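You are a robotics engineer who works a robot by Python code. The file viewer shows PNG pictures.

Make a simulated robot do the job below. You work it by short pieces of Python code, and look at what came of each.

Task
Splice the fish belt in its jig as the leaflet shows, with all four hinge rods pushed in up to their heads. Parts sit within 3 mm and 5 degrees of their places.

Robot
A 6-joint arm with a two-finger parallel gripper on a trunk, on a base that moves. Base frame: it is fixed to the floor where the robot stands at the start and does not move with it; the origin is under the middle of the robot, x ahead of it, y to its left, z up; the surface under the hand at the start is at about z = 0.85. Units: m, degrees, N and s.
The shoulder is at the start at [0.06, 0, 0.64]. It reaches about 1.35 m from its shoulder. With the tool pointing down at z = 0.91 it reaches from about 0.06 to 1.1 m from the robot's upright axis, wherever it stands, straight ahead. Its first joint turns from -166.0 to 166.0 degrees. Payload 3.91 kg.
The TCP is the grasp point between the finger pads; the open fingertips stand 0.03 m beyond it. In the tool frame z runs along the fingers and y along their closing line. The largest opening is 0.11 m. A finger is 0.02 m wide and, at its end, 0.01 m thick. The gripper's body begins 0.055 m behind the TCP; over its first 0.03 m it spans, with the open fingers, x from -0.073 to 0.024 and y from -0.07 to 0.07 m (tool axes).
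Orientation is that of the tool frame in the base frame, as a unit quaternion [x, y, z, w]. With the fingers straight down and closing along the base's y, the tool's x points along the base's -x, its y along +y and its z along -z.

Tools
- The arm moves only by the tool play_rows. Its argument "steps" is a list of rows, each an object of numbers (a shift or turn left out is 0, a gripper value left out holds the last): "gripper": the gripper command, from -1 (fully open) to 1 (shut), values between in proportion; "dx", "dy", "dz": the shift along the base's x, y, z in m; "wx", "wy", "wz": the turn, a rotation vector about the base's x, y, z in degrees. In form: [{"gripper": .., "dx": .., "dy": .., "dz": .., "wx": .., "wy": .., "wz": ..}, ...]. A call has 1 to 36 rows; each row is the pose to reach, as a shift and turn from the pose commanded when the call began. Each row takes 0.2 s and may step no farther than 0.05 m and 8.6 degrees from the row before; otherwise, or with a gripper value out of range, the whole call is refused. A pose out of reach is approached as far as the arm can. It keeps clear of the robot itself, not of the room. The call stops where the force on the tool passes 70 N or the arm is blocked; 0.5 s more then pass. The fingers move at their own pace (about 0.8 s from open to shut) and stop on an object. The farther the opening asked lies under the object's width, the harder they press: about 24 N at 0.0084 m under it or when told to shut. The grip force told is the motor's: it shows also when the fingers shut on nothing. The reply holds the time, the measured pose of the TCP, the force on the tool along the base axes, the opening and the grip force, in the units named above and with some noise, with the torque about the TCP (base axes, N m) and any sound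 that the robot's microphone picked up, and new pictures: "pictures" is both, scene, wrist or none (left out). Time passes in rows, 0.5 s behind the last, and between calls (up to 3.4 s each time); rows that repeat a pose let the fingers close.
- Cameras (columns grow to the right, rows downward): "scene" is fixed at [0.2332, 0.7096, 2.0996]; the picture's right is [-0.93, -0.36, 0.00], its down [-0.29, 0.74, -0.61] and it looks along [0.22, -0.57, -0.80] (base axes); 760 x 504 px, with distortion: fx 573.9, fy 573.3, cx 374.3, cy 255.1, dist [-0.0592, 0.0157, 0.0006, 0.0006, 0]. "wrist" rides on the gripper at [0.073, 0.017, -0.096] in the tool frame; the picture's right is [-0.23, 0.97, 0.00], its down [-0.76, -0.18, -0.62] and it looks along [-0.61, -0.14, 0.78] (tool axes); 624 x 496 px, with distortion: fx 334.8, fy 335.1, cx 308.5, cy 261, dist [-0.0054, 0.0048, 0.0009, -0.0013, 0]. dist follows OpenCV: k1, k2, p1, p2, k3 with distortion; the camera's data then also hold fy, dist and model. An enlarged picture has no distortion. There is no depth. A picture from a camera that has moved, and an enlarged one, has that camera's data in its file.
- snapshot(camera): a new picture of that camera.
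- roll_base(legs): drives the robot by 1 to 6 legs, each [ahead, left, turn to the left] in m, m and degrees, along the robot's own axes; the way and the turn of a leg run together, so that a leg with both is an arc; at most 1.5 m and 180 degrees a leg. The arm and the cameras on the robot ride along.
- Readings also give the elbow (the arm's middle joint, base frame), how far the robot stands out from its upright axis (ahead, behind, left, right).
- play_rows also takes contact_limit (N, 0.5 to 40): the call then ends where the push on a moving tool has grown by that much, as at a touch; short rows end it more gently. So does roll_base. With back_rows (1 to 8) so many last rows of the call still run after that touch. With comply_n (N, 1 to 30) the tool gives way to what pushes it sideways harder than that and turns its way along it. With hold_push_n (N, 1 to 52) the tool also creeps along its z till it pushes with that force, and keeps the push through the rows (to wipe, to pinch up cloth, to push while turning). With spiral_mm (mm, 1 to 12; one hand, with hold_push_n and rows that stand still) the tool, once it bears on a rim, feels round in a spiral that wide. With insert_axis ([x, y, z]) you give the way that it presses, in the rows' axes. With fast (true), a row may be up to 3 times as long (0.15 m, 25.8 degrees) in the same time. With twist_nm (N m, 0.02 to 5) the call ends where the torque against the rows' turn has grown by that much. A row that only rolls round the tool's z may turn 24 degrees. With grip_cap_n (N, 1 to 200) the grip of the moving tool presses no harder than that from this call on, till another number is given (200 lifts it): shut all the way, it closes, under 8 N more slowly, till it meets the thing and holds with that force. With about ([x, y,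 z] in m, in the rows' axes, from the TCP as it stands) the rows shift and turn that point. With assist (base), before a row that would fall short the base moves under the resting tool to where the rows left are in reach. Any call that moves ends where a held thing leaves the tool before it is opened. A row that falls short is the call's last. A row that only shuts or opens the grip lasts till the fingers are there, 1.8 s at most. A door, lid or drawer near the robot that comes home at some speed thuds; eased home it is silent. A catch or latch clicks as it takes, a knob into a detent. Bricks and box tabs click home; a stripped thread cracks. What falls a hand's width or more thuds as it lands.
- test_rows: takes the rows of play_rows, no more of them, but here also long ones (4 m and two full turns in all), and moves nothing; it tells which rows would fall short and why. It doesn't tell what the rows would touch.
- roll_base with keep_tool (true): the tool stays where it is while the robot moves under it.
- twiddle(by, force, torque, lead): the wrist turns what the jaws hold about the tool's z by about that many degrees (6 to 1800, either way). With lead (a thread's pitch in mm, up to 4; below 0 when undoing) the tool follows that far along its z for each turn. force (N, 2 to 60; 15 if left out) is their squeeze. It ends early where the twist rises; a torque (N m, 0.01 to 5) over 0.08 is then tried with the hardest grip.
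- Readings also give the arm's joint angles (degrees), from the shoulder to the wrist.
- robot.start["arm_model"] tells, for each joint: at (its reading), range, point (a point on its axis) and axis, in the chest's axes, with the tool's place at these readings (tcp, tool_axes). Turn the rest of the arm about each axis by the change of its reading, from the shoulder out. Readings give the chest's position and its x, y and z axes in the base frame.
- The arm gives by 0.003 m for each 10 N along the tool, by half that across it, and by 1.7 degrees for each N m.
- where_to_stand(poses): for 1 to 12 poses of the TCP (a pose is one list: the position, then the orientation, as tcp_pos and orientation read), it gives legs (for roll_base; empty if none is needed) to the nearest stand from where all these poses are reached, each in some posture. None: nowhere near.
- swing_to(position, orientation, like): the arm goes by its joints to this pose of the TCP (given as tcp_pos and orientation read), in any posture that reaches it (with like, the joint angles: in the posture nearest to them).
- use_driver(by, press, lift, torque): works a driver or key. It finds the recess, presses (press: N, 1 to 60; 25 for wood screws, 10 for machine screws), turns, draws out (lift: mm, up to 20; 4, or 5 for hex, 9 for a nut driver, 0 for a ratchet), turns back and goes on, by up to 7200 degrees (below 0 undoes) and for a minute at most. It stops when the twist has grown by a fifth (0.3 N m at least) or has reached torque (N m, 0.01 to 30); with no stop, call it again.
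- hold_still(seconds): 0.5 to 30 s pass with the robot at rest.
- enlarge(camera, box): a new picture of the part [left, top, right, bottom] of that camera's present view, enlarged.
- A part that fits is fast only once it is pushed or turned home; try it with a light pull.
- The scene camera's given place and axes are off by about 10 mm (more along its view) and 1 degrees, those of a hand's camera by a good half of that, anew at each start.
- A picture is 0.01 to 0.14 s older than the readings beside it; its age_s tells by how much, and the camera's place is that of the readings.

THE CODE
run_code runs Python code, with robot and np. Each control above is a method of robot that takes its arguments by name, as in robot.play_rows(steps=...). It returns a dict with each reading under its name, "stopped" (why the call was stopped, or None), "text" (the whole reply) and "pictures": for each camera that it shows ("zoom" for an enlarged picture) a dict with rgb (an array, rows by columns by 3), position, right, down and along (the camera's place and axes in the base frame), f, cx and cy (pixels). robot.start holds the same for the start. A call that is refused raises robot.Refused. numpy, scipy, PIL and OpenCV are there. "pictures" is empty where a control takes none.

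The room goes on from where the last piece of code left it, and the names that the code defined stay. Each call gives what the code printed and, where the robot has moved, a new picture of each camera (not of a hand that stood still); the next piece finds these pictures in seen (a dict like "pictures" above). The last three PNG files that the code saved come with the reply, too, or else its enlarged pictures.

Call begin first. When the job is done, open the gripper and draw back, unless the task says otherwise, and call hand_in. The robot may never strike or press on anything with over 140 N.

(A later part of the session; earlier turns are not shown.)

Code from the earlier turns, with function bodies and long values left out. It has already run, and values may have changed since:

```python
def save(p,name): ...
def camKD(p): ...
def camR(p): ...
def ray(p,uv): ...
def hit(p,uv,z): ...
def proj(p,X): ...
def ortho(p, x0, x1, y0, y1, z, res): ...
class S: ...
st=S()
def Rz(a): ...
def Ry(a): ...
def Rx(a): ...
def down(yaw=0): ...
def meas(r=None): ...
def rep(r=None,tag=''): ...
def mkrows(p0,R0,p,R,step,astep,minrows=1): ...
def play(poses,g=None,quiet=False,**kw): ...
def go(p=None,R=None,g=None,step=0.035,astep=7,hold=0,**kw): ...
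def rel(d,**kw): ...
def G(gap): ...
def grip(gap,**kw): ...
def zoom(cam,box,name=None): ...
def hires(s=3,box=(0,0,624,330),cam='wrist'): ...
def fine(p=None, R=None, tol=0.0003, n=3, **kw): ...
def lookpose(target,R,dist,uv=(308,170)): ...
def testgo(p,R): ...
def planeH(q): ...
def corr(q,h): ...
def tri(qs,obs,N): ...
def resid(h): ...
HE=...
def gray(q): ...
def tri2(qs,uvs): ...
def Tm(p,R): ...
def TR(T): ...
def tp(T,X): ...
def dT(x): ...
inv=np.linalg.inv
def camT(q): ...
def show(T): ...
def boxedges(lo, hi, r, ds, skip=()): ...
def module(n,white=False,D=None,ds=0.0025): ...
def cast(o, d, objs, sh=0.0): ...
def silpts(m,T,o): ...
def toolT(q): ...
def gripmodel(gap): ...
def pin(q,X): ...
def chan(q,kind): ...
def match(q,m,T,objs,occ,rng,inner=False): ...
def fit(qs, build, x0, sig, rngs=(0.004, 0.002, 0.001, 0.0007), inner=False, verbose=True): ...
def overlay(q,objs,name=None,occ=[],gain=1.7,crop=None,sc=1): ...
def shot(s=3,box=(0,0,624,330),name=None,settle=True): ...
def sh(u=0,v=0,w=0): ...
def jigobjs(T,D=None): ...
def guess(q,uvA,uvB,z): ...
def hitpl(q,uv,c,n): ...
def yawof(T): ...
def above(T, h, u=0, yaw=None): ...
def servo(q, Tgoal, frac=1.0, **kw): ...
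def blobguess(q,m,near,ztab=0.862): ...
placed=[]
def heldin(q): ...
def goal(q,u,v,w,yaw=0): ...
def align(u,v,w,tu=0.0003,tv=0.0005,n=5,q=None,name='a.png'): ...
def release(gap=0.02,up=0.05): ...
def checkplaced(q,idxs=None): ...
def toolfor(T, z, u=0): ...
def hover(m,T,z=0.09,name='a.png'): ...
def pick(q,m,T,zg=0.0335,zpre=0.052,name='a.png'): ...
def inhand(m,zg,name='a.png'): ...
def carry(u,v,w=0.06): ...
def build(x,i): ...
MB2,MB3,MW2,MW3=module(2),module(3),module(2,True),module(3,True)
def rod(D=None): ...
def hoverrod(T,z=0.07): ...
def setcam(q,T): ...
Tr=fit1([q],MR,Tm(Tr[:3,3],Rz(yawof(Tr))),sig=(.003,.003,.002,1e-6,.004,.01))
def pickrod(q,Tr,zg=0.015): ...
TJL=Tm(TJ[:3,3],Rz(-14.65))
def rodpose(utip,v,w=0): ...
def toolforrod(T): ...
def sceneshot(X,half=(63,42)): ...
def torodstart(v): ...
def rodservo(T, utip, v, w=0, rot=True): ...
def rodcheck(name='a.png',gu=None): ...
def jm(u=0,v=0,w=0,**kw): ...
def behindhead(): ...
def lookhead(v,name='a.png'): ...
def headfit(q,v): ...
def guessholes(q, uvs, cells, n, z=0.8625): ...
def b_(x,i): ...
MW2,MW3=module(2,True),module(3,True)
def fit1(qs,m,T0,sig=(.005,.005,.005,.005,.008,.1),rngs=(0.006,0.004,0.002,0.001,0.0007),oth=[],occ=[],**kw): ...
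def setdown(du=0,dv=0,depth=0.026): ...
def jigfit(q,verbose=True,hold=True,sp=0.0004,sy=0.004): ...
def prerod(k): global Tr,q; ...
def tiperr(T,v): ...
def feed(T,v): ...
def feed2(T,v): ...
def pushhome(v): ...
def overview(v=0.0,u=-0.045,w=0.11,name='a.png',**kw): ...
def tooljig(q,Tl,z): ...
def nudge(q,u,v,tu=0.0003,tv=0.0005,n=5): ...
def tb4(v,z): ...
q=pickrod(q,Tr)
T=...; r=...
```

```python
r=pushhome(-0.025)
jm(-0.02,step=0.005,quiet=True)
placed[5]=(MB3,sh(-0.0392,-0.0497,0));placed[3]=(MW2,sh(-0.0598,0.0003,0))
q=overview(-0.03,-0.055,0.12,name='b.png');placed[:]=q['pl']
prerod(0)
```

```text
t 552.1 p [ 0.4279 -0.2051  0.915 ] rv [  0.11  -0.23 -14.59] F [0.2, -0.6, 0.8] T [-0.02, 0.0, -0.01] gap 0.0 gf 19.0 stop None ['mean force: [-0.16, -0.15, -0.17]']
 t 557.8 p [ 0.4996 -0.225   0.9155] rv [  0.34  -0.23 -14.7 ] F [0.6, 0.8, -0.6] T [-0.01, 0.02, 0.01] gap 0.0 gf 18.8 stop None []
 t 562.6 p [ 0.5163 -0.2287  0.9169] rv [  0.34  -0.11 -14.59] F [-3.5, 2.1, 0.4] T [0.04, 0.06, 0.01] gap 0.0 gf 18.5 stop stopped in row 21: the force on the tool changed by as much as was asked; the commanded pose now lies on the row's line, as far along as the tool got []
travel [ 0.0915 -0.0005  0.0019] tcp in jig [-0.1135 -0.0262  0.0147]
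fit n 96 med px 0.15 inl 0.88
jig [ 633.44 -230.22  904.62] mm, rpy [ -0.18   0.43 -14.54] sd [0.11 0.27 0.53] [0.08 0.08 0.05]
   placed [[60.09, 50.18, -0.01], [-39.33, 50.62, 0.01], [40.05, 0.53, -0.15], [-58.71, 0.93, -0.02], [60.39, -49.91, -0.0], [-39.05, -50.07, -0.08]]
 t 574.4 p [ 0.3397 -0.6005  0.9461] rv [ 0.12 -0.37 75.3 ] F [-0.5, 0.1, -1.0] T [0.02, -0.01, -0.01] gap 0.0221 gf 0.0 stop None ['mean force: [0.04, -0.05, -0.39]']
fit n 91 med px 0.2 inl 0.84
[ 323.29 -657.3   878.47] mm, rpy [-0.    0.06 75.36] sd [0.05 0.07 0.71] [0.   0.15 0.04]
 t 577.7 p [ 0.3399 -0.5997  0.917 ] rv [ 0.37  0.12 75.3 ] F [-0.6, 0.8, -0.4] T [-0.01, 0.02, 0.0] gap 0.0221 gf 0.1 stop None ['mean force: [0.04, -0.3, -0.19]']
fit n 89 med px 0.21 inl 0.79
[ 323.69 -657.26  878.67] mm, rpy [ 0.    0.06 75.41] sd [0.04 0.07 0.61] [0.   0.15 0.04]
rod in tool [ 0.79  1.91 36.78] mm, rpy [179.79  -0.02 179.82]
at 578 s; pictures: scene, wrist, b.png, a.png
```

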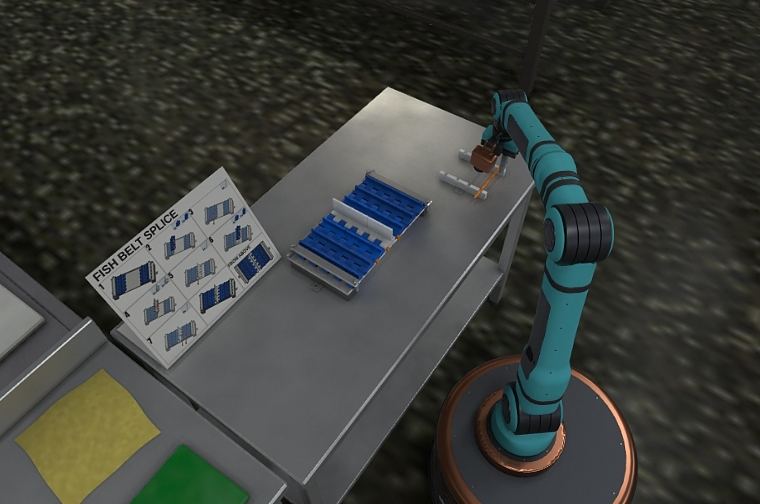

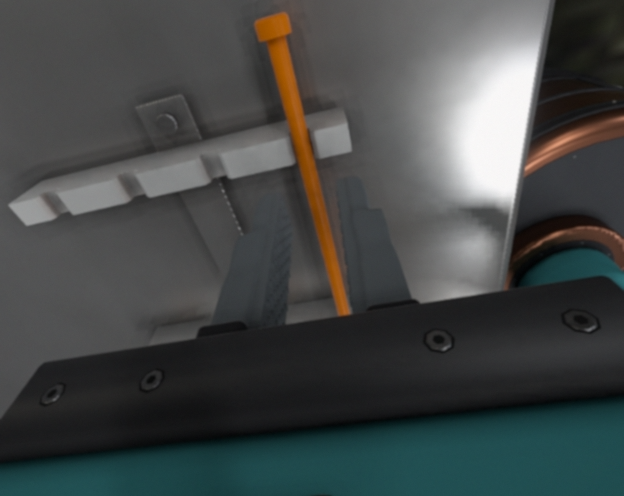

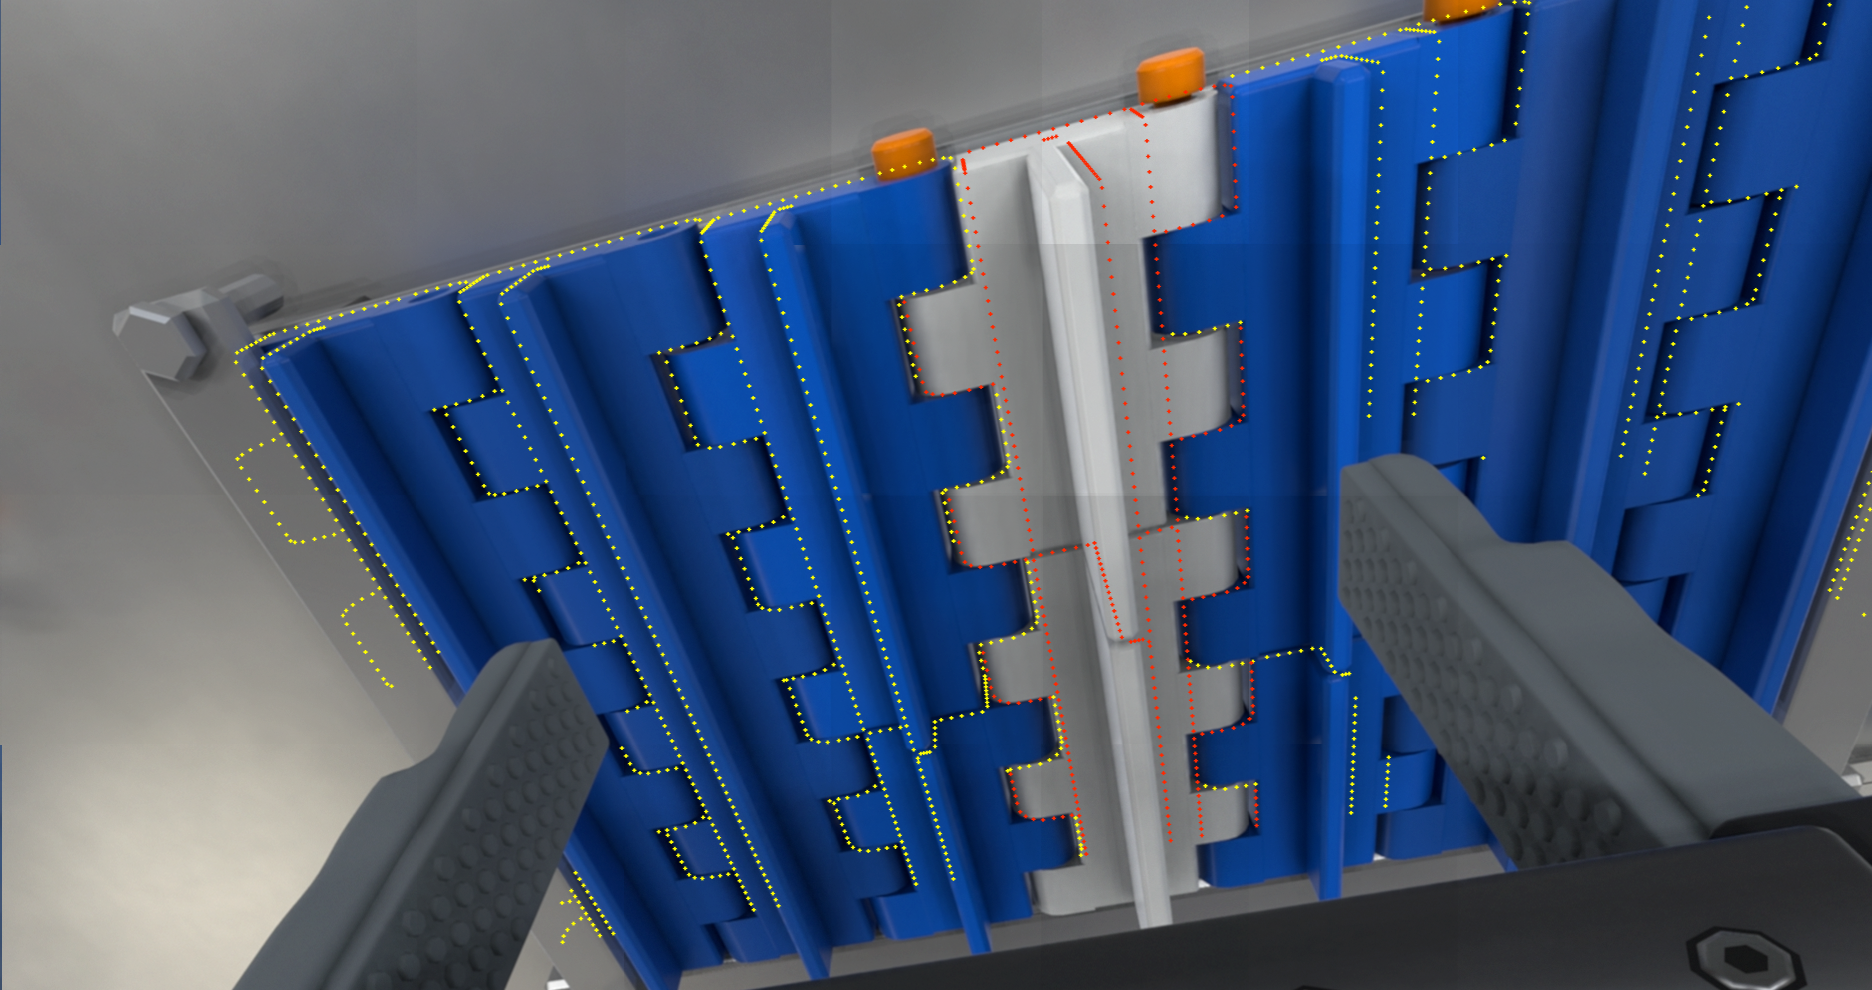

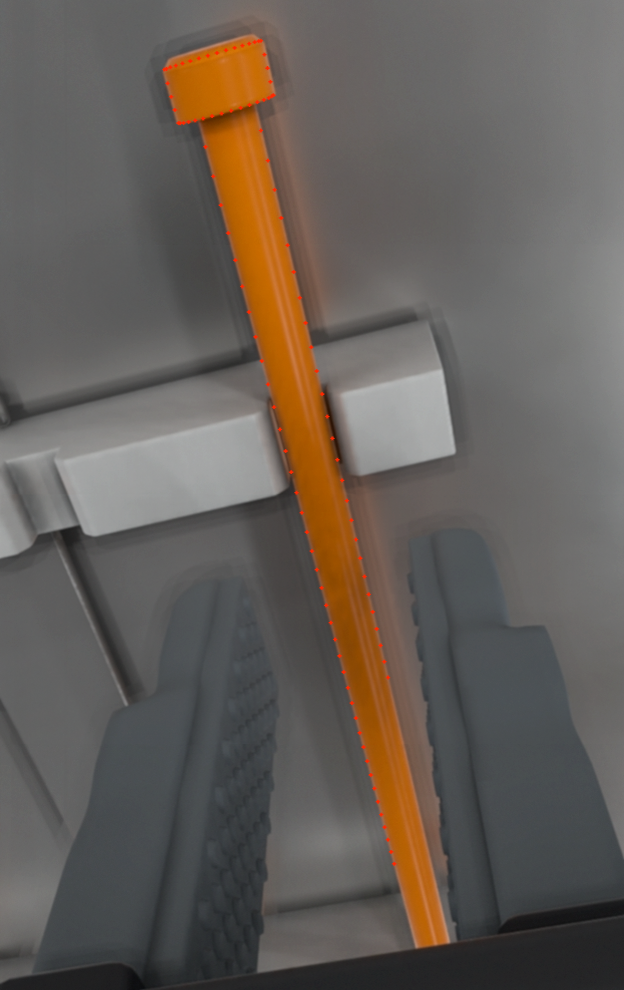

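```python
Tr[2,3]=0.8785; q=pickrod(q,Tr); torodstart(-0.075); qw,T=rodcheck('b.png')
```

```text
t 580.4 p [ 0.3403 -0.6005  0.8944] rv [ 0.   -0.12 75.62] F [0.0, -0.1, -0.4] T [-0.01, -0.02, 0.01] gap 0.0221 gf 0.0 stop None ['mean force: [0.38, -0.16, 0.12]']
 t 581.1 p [ 0.339  -0.6     0.8948] rv [ 0.12 -0.12 75.62] F [-0.6, 0.3, -0.5] T [-0.02, 0.02, 0.01] gap 0.0057 gf 24.1 stop None ['mean force: [-0.1, 0.18, -0.05]']
 t 584.2 p [ 0.3389 -0.5995  0.9781] rv [ 0.12 -0.12 75.62] F [0.7, 0.9, 0.4] T [0.0, 0.03, 0.04] gap 0.0057 gf 23.6 stop None ['mean force: [0.0, 0.44, 0.31]']
fit n 57 med px 0.22 inl 0.74
[ 324.17 -658.11  963.28] mm, rpy [-0.05  0.08 75.82] sd [0.04 0.06 0.46] [0.   0.33 0.07]
rod in tool [ 0.24  1.72 14.61] mm, rpy [-180.     -0.08  179.79]
 t 594.7 p [ 0.37   -0.2435  0.9152] rv [  0.23   0.   -14.93] F [0.3, -0.2, -1.0] T [0.01, -0.01, 0.0] gap 0.0057 gf 24.0 stop None ['mean force: [-0.23, 0.12, -0.46]']
[38.4, -18.9, 0.0, 123.6, 0.2, 75.4, -23.5]
fit n 79 med px 0.25 inl 1.0
by readings tip [-114.38  -76.27   -1.78] grip [-251.88  -75.83   -1.27] [-0.05  0.21 -0.18]
with scene tip [-115.67  -76.91   -3.96] grip [-253.17  -76.39   -2.77] [ 0.1   0.49 -0.22]
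at 595 s; pictures: scene, wrist, a.png, b.png
```

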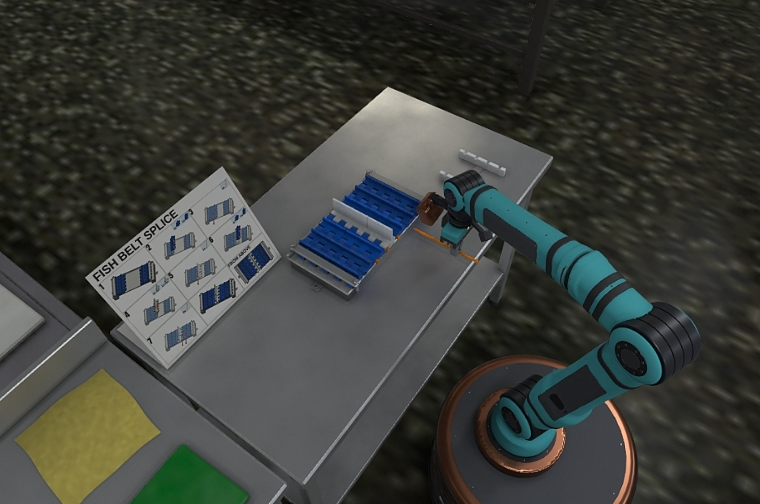

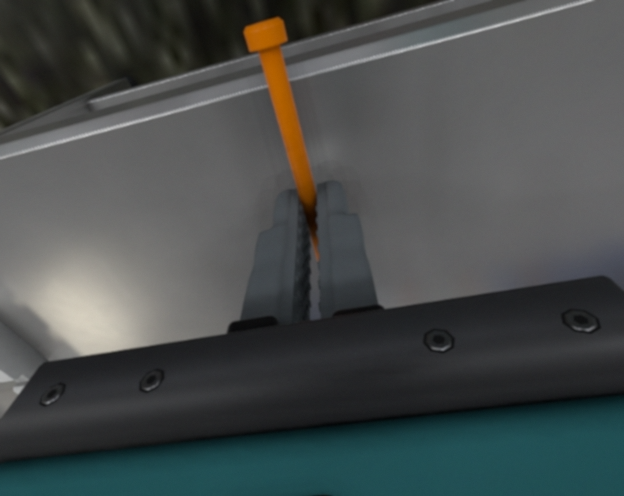

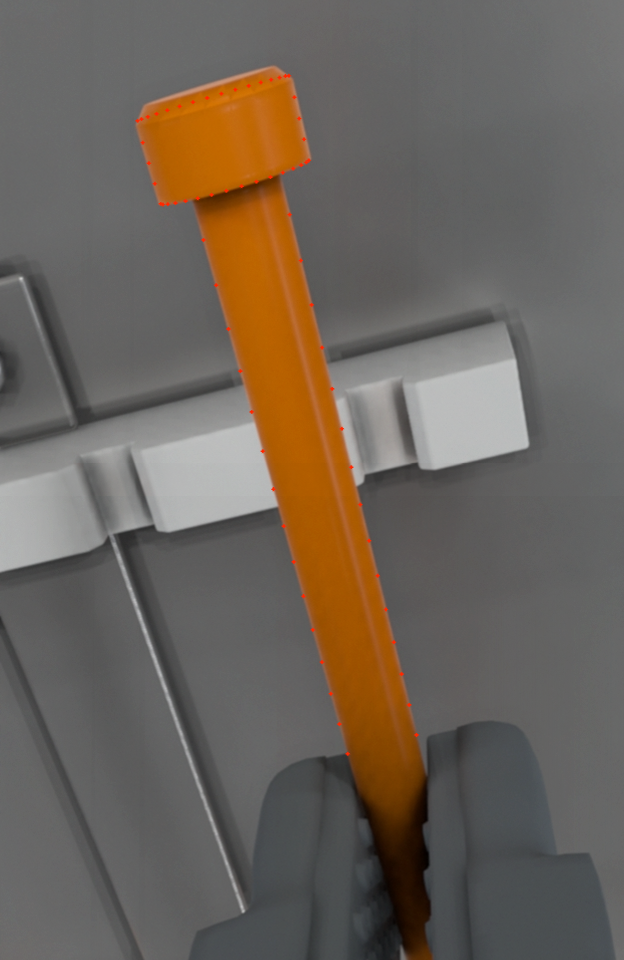

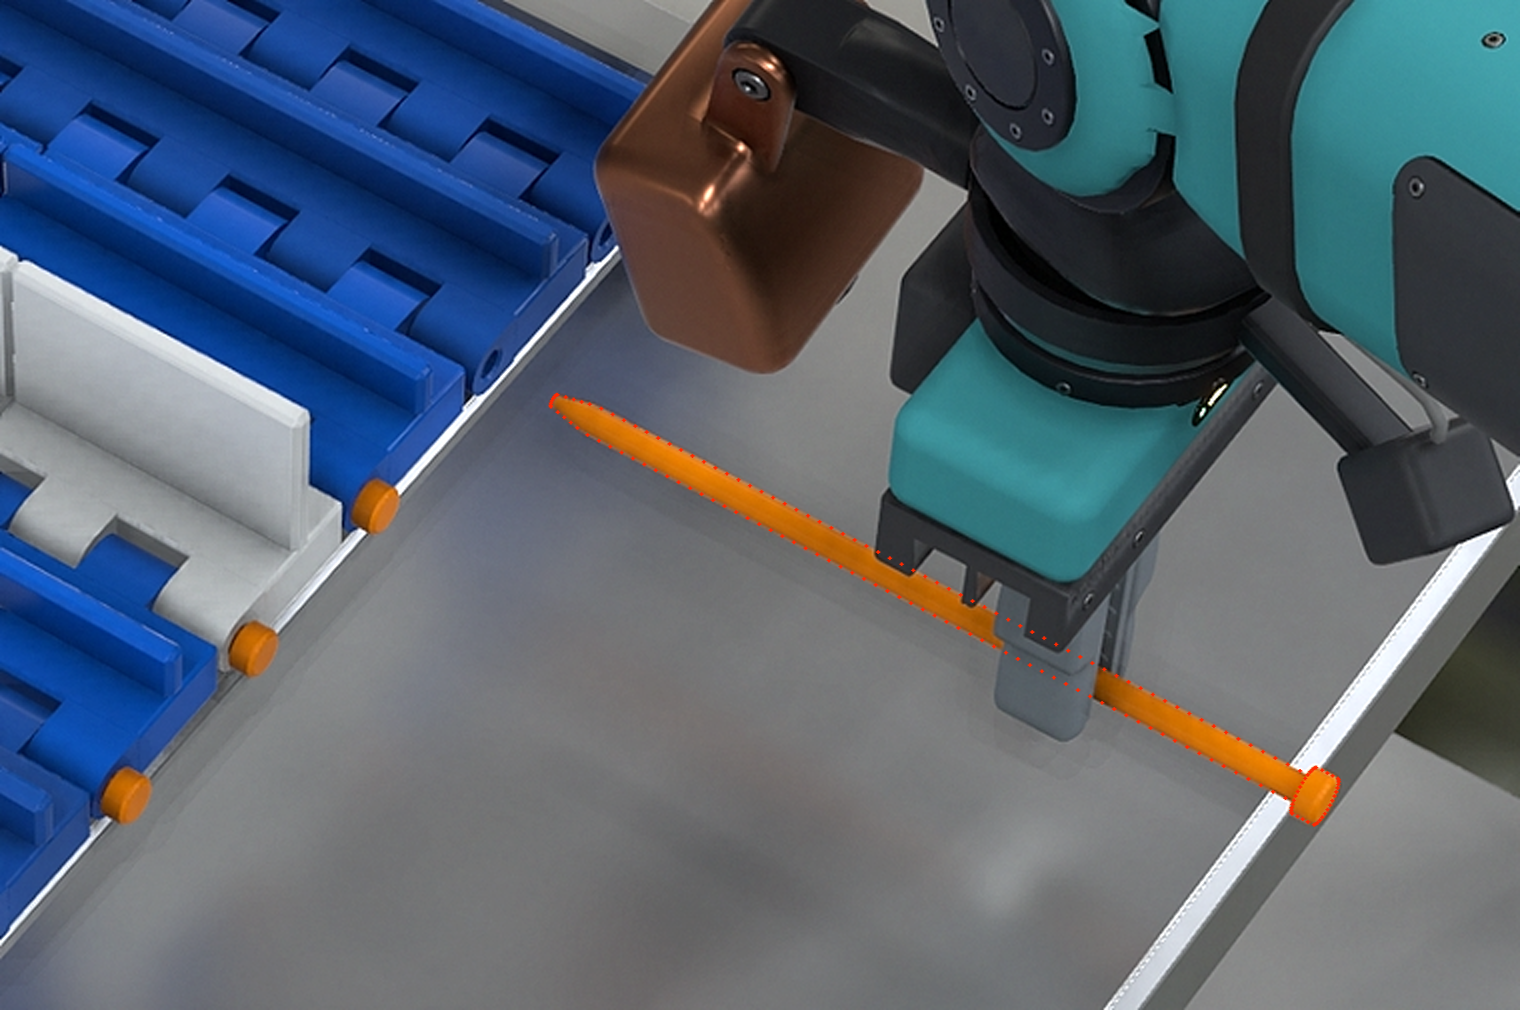

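```python
r,T=feed(T,-0.075)
```

```text
t 597.0 p [ 0.38   -0.2445  0.9167] rv [  0.    -0.57 -14.48] F [-0.4, 0.4, -0.3] T [-0.02, 0.01, 0.03] gap 0.0057 gf 23.8 stop None ['mean force: [0.0, -0.4, 0.42]']
fit n 80 med px 0.27 inl 0.91
by readings tip [-104.15  -72.99    1.05] grip [-241.65  -73.82    0.42] [-0.02 -0.26  0.35]
with scene tip [-105.9   -73.92   -0.15] grip [-243.41  -74.69   -0.51] [ 0.13 -0.15  0.32]
 t 598.3 p [ 0.38   -0.2462  0.9182] rv [  0.11  -0.34 -14.95] F [1.1, 0.2, -0.1] T [-0.04, -0.03, -0.02] gap 0.0057 gf 24.1 stop None ['mean force: [0.18, -0.27, -0.12]']
fit n 79 med px 0.27 inl 0.95
by readings tip [-105.08  -75.75    2.2 ] grip [-242.58  -75.5     1.56] [-0.15 -0.26 -0.11]
with scene tip [-105.54  -76.16    0.16] grip [-243.05  -75.83   -0.14] [-0.   -0.13 -0.14]
 t 599.6 p [ 0.3785 -0.2445  0.9179] rv [  0.11  -0.34 -14.95] F [-0.5, -0.7, 0.1] T [-0.01, -0.03, -0.03] gap 0.0057 gf 24.2 stop None ['mean force: [0.32, -0.03, 0.24]']
fit n 79 med px 0.23 inl 0.96
by readings tip [-104.75  -74.87    2.86] grip [-242.25  -74.64    2.45] [-0.15 -0.17 -0.1 ]
with scene tip [-105.69  -75.29    1.01] grip [-243.2   -74.97    0.71] [-0.   -0.12 -0.13]
 t 605.2 p [ 0.4198 -0.2544  0.9177] rv [  0.11  -0.46 -14.82] F [-0.4, 0.3, -0.3] T [-0.01, -0.06, 0.0] gap 0.0057 gf 24.1 stop None []
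fit n 62 med px 0.17 inl 1.0
by readings tip [-64.3  -74.47   1.54] grip [-201.8   -74.36    0.75] [-0.18 -0.33 -0.05]
with scene tip [-65.16 -74.84   0.29] grip [-202.67  -74.75   -0.32] [-0.03 -0.25 -0.04]
 t 605.8 p [ 0.4198 -0.2544  0.9177] rv [  0.11  -0.46 -14.82] F [0.2, 0.3, 1.3] T [0.03, -0.05, 0.07] gap 0.0057 gf 23.9 stop None ['mean force: [0.22, 0.14, 0.47]']
at 606 s; pictures: scene, wrist, a.png, b.png
```

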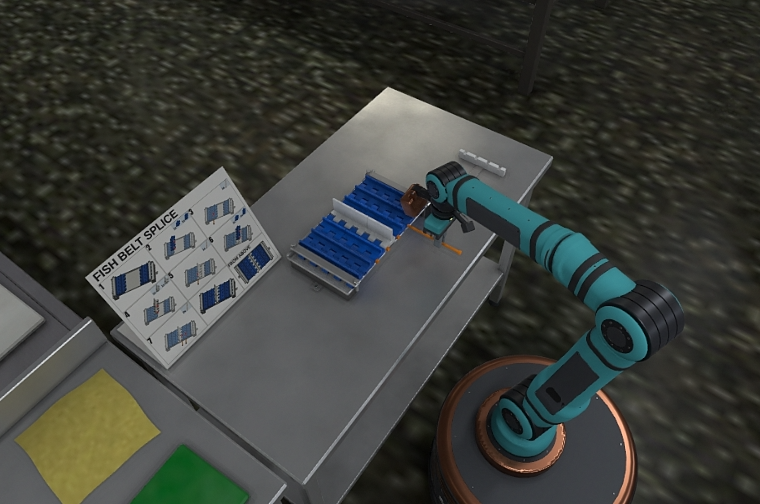

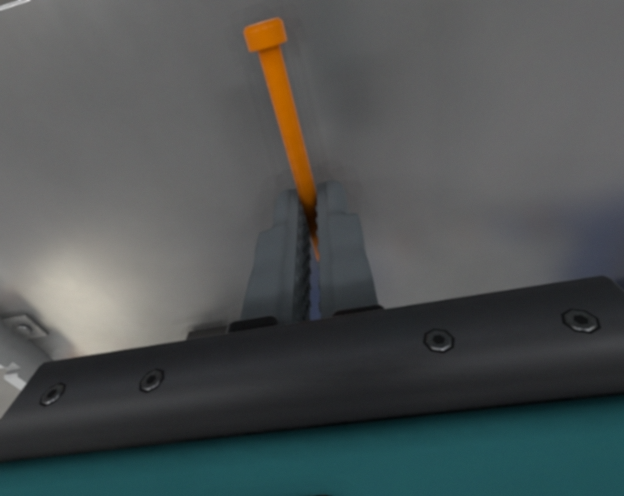

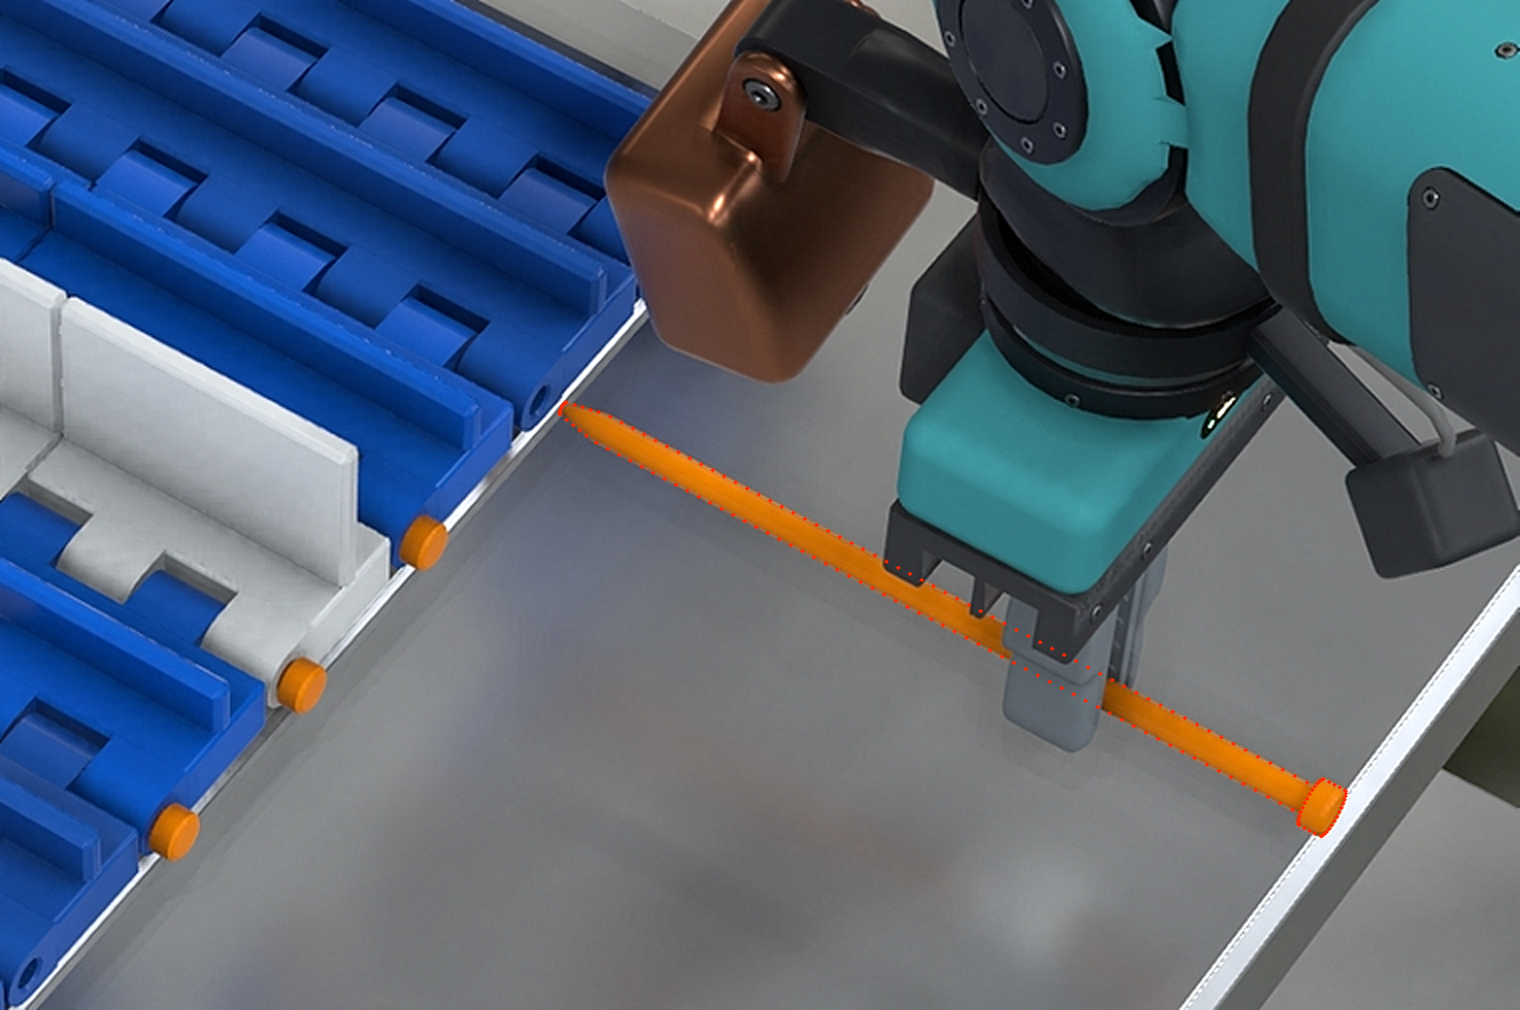

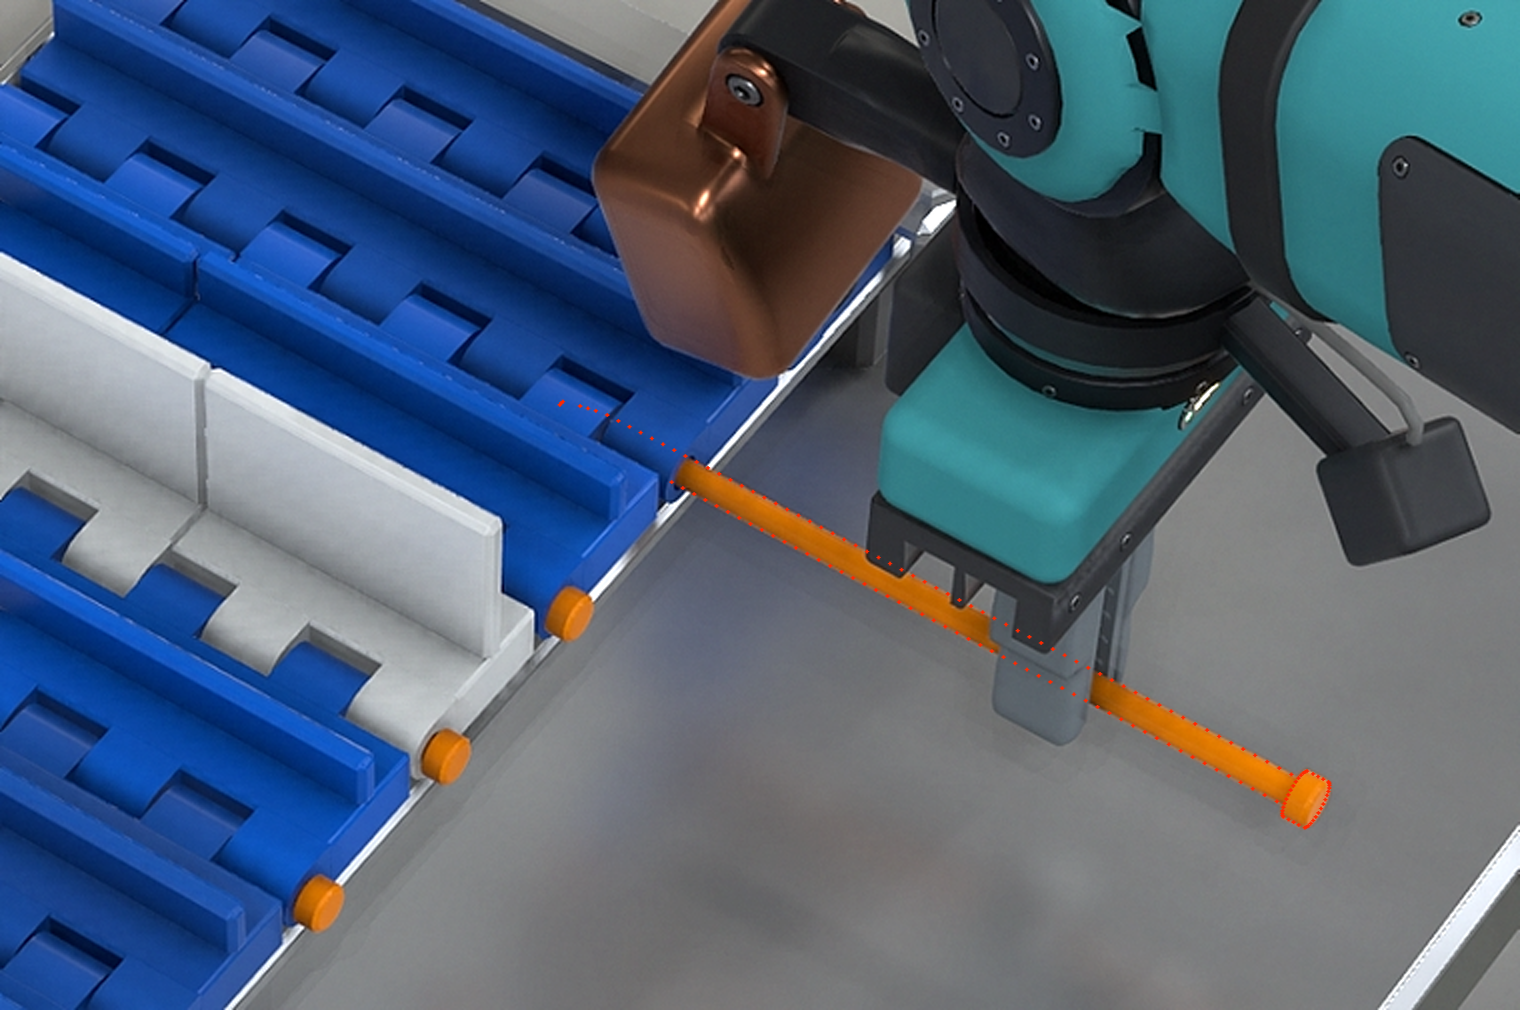

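```python
r,T=feed2(T,-0.075)
```

```text
t 609.0 p [ 0.4564 -0.2652  0.9183] rv [  0.23  -0.57 -14.59] F [-0.7, 2.6, 0.3] T [0.02, -0.04, 0.13] gap 0.0057 gf 23.5 stop None []
 t 612.4 p [ 0.4966 -0.2755  0.9192] rv [  0.23  -0.46 -14.82] F [0.2, 1.6, 0.7] T [0.03, 0.01, 0.07] gap 0.0057 gf 24.1 stop None []
fit n 64 med px 0.17 inl 1.0
by readings tip [ 19.43 -73.29   2.62] grip [-118.08  -73.4     2.26] [ 0.07 -0.15  0.04]
with scene tip [ 16.23 -73.6    1.93] grip [-121.28  -73.73    1.55] [ 0.22 -0.16  0.05]
 t 612.9 p [ 0.4966 -0.2755  0.9192] rv [  0.23  -0.46 -14.82] F [0.5, 2.6, 1.2] T [0.03, -0.04, 0.04] gap 0.0057 gf 24.4 stop None ['mean force: [-0.31, 1.83, 0.6]']
at 613 s; pictures: scene, wrist, a.png
```

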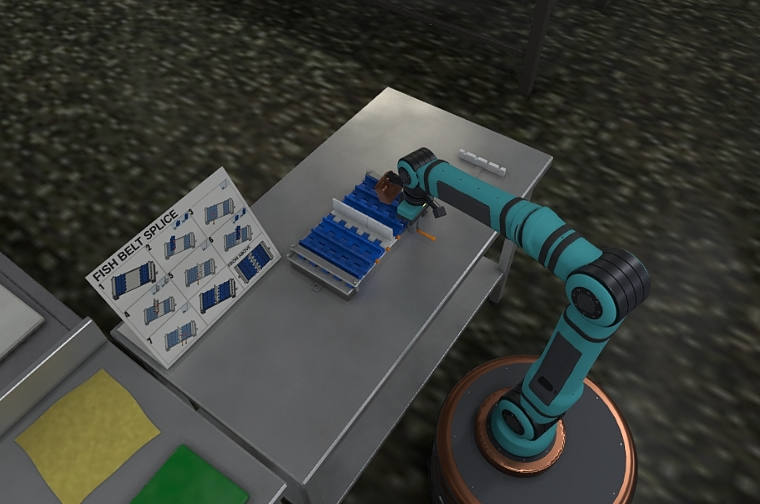

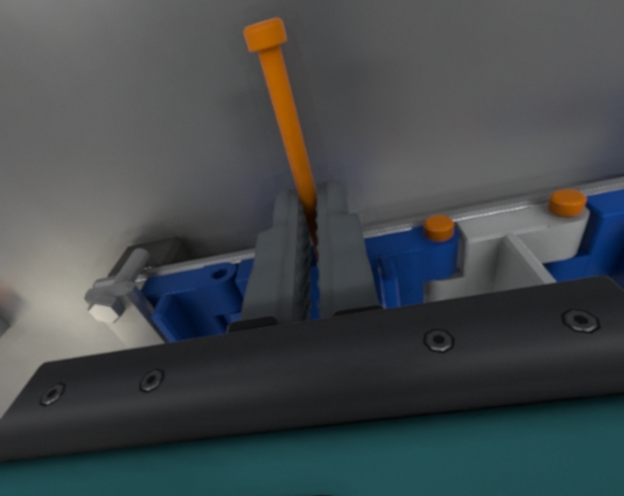

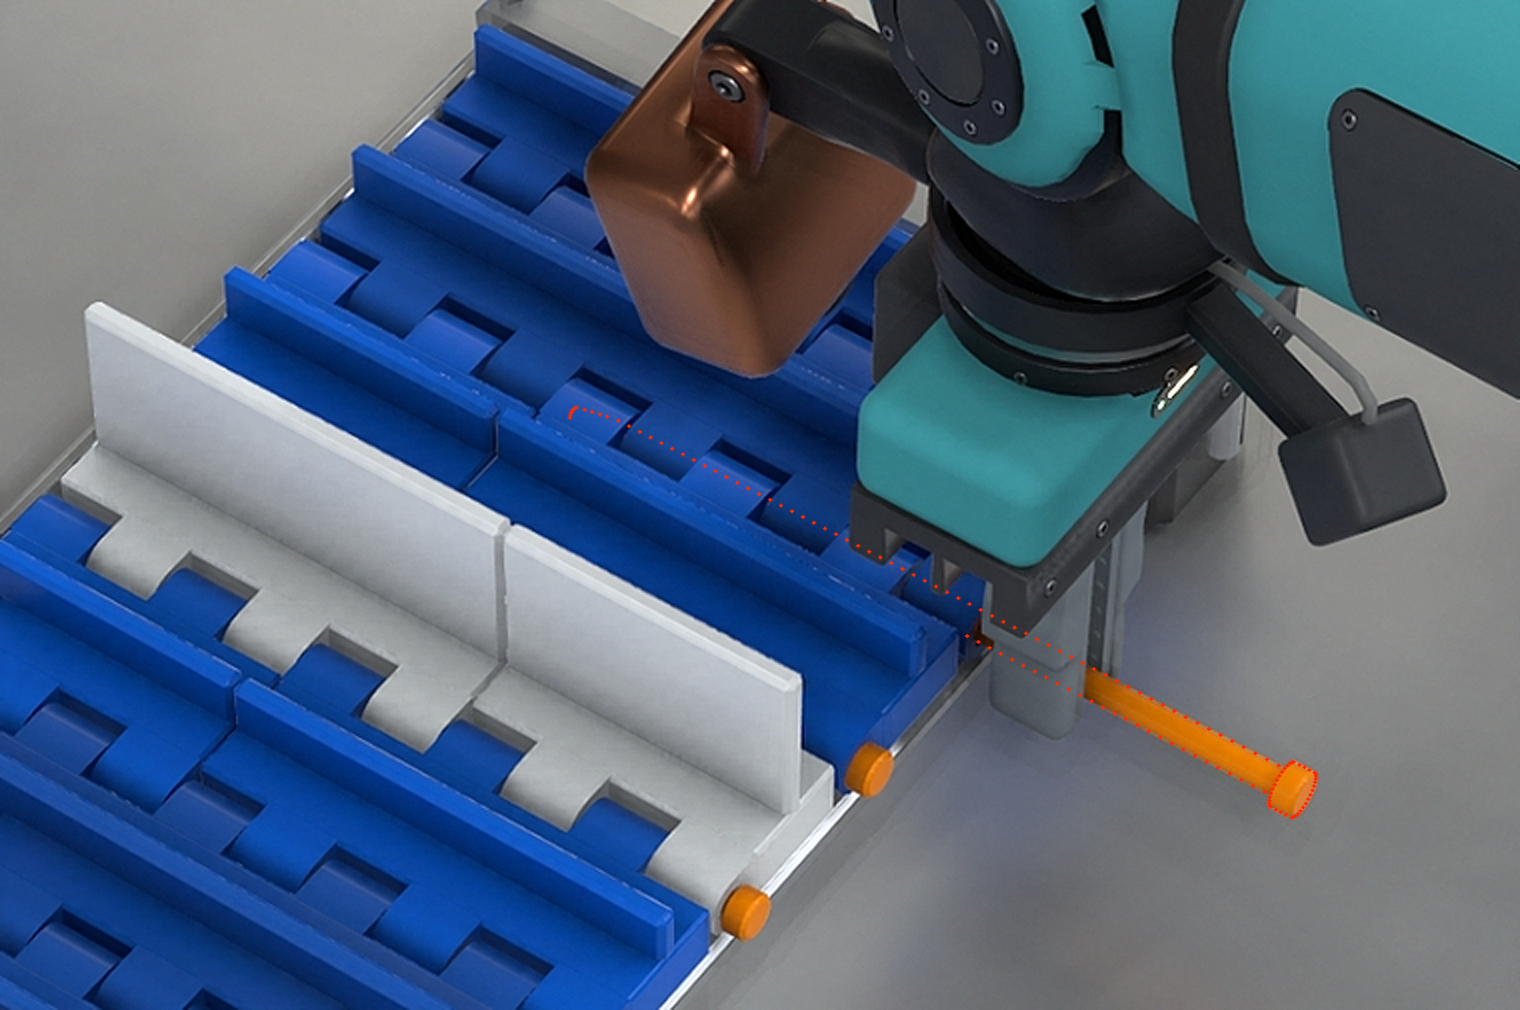

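```python
r=pushhome(-0.075)
print(r['text'][:1200])
```

```text
t 619.3 p [ 0.4144 -0.2514  0.9176] rv [  0.23  -0.34 -14.82] F [-0.4, -0.4, 0.1] T [0.03, 0.0, 0.0] gap 0.0 gf 19.0 stop None ['mean force: [-0.2, 0.14, 0.0]']
 t 624.9 p [ 0.4858 -0.2717  0.9177] rv [  0.23  -0.34 -14.82] F [0.4, -1.5, -0.6] T [0.01, 0.01, -0.02] gap 0.0 gf 18.6 stop None []
 t 629.6 p [ 0.5015 -0.2762  0.9192] rv [  0.23   0.   -14.82] F [-3.6, -0.5, -0.7] T [-0.03, 0.08, -0.01] gap 0.0 gf 19.3 stop stopped in row 21: the force on the tool changed by as much as was asked; the commanded pose now lies on the row's line, as far along as the tool got []
travel [ 0.0905 -0.002   0.0016] tcp in jig [-0.1158 -0.0759  0.017 ]
time: 629.6
tcp_pos: [0.5015, -0.2762, 0.9192]
orientation: [0.129, 0.992, 0.002, 0.0]
contact_force: [-3.6, -0.5, -0.7]
wrist_torque: [-0.03, 0.08, -0.01]
finger_gap: 0.0
gripper_force: 19.3
joint angles: [32.2, -6.3, 0.0, 112.6, 0.3, 73.6, -17.4]
elbow: [0.0452, 0.0113, 1.2328]
joints allow a turn about the tool's z of: [190.0, -150.0]
robot x, y, heading: [-0.0021, -0.0034, 0.1]
stands out: [0.624, 0.305, 0.305, 0.353]
chest position: [0.0616, -0.0005, 0.6395]
chest axes: [[1.0, 0.0, -0.0019], [0.0, 1.0, 0.0008], [0.0019, -0.0008, 1.0]]
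stopped in row 21: the force on the tool changed by as much as was asked; the commanded pose now lies on the row's line, as far along as the tool got
at 630 s; pictures: scene, wrist
```

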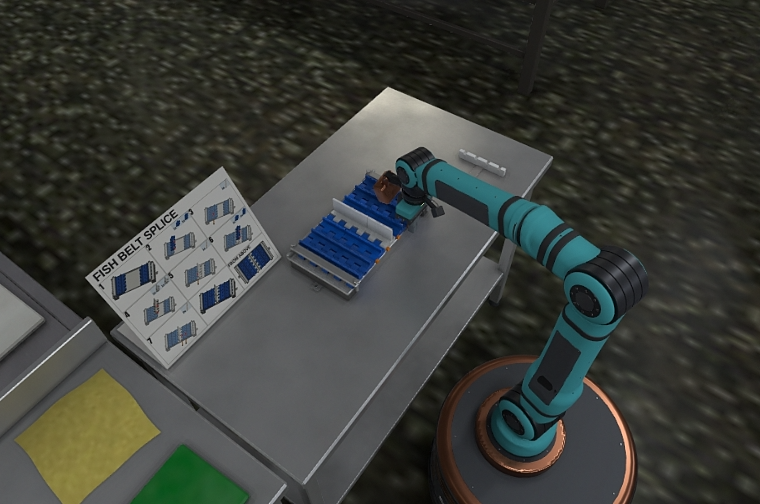

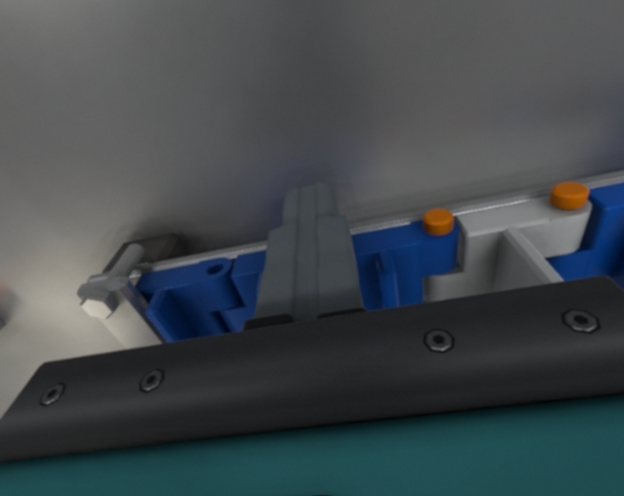

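```python
jm(-0.02,step=0.005,quiet=True)
q=overview(-0.05,u=-0.05,w=0.12,name='a.png')
for v in (-0.075,-0.025):
    try: headfit(q,v)
    except Exception as e: print(e)
```

```text
fit n 78 med px 0.13 inl 0.94
jig [ 632.35 -232.23  901.12] mm, rpy [ -0.16   0.41 -14.55] sd [0.12 0.28 0.58] [0.08 0.08 0.05]
   placed [[60.09, 50.18, -0.01], [-39.33, 50.62, 0.01], [40.05, 0.53, -0.15], [-58.62, 1.22, -0.06], [60.39, -49.91, -0.0], [-39.13, -49.84, -0.13]]
fit n 23 med px 0.52 inl 0.74
head underside in jig [-100.34  -75.      0.01] mm, rpy [-0.  0.  0.]
fit n 23 med px 0.5 inl 0.83
head underside in jig [-99.35 -25.     0.01] mm, rpy [-0.  0.  0.]
at 635 s; pictures: scene, wrist, a.png
```

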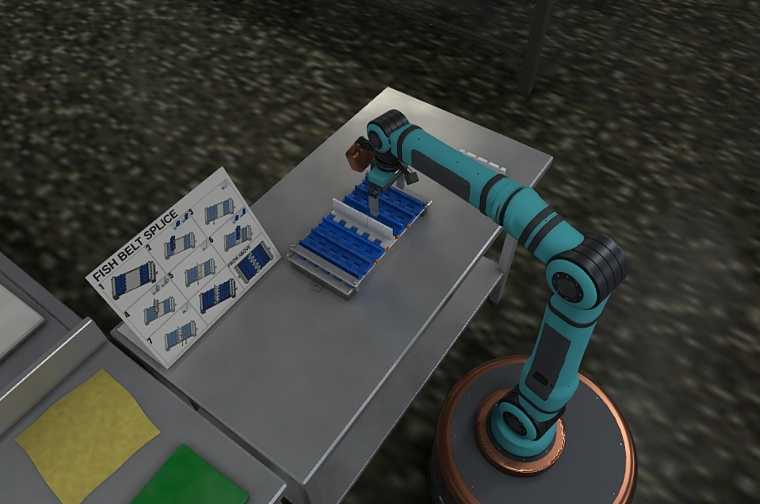

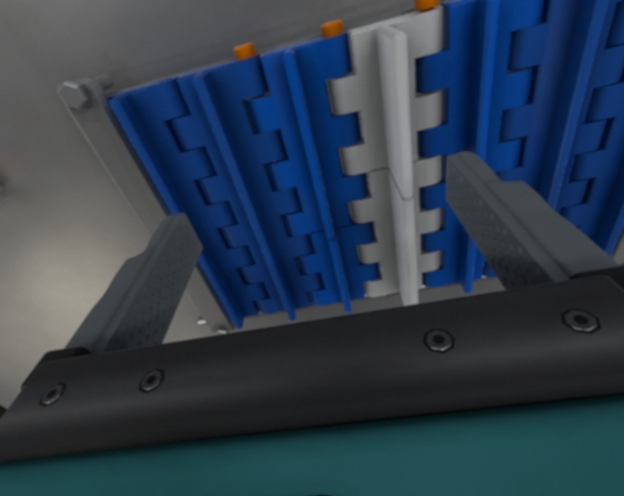

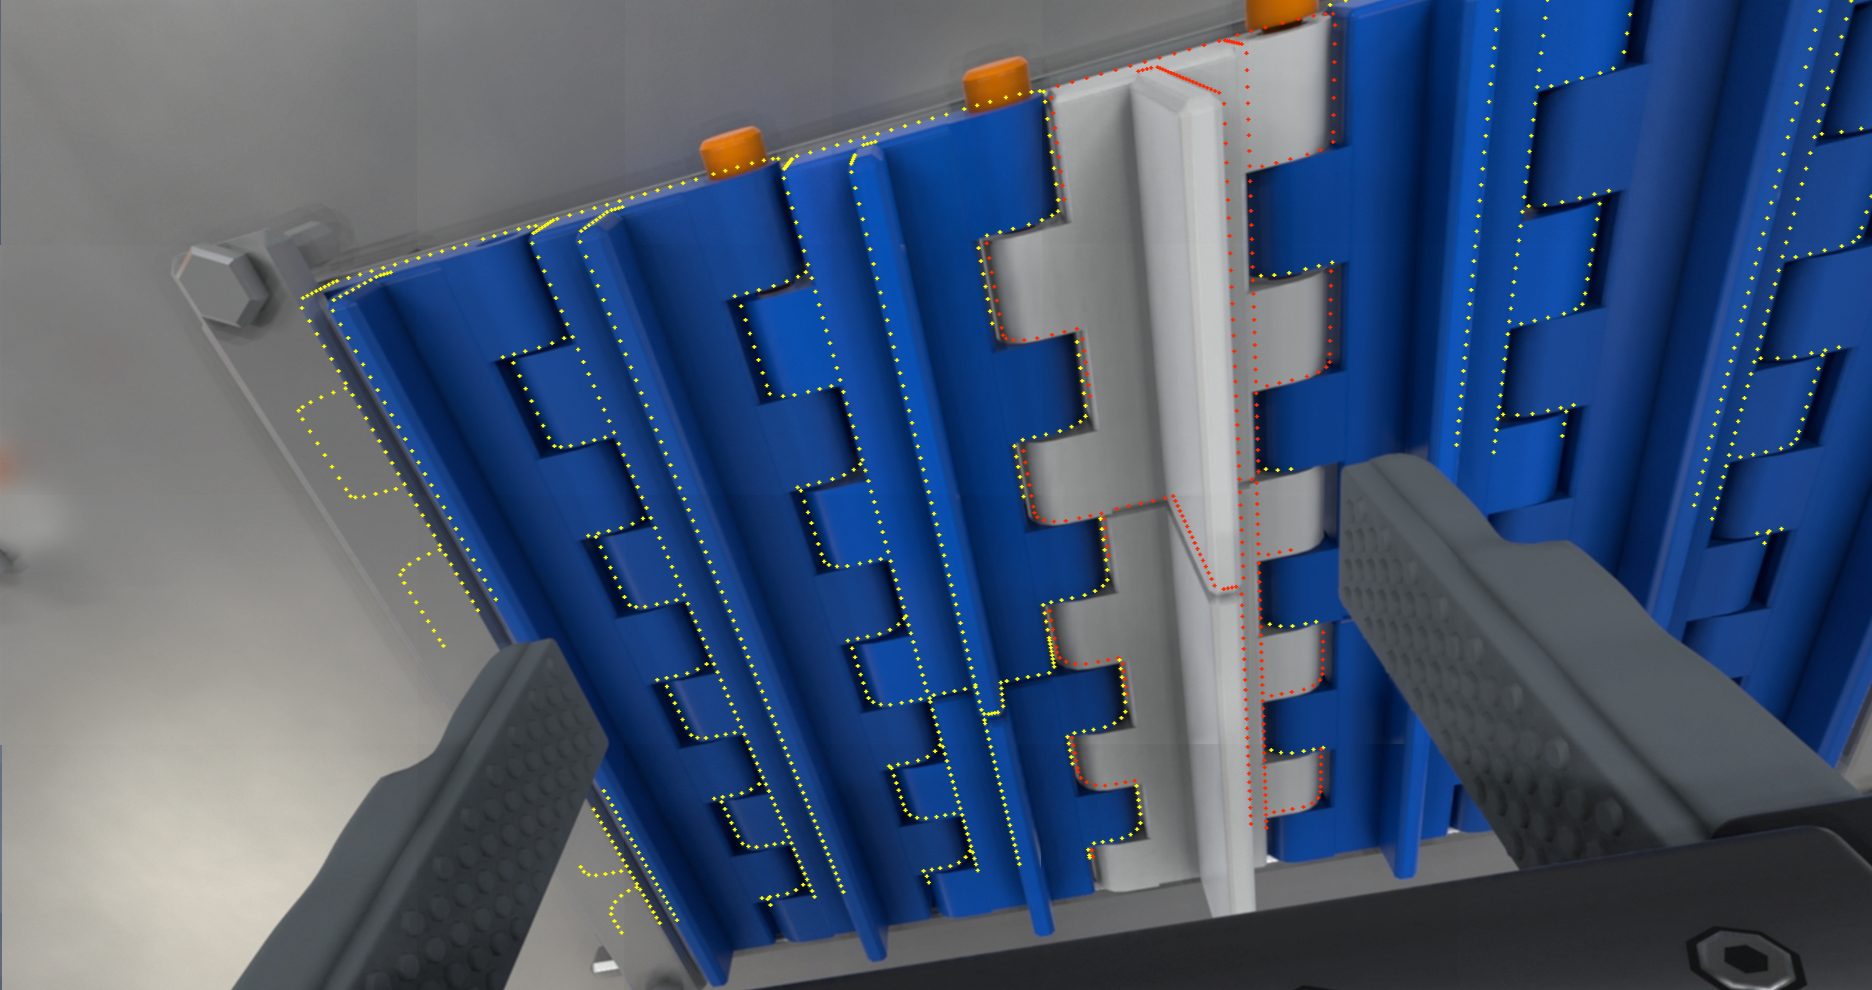

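```python
go(tp(TJL,[-0.117,-0.03,0.14]),step=0.015,quiet=True)
go(None,down(-14.65+90),hold=2,quiet=True)
qw=corr(robot.snapshot(camera='wrist')['pictures']['wrist'],HE)
print(tp(inv(TJL),qw['position']), st.r['joint angles'])
```

```text
[-0.1322 -0.0982  0.2424] [27.3, -8.5, 0.0, 101.8, 0.5, 86.8, -102.5]
at 639 s; pictures: scene, wrist
```

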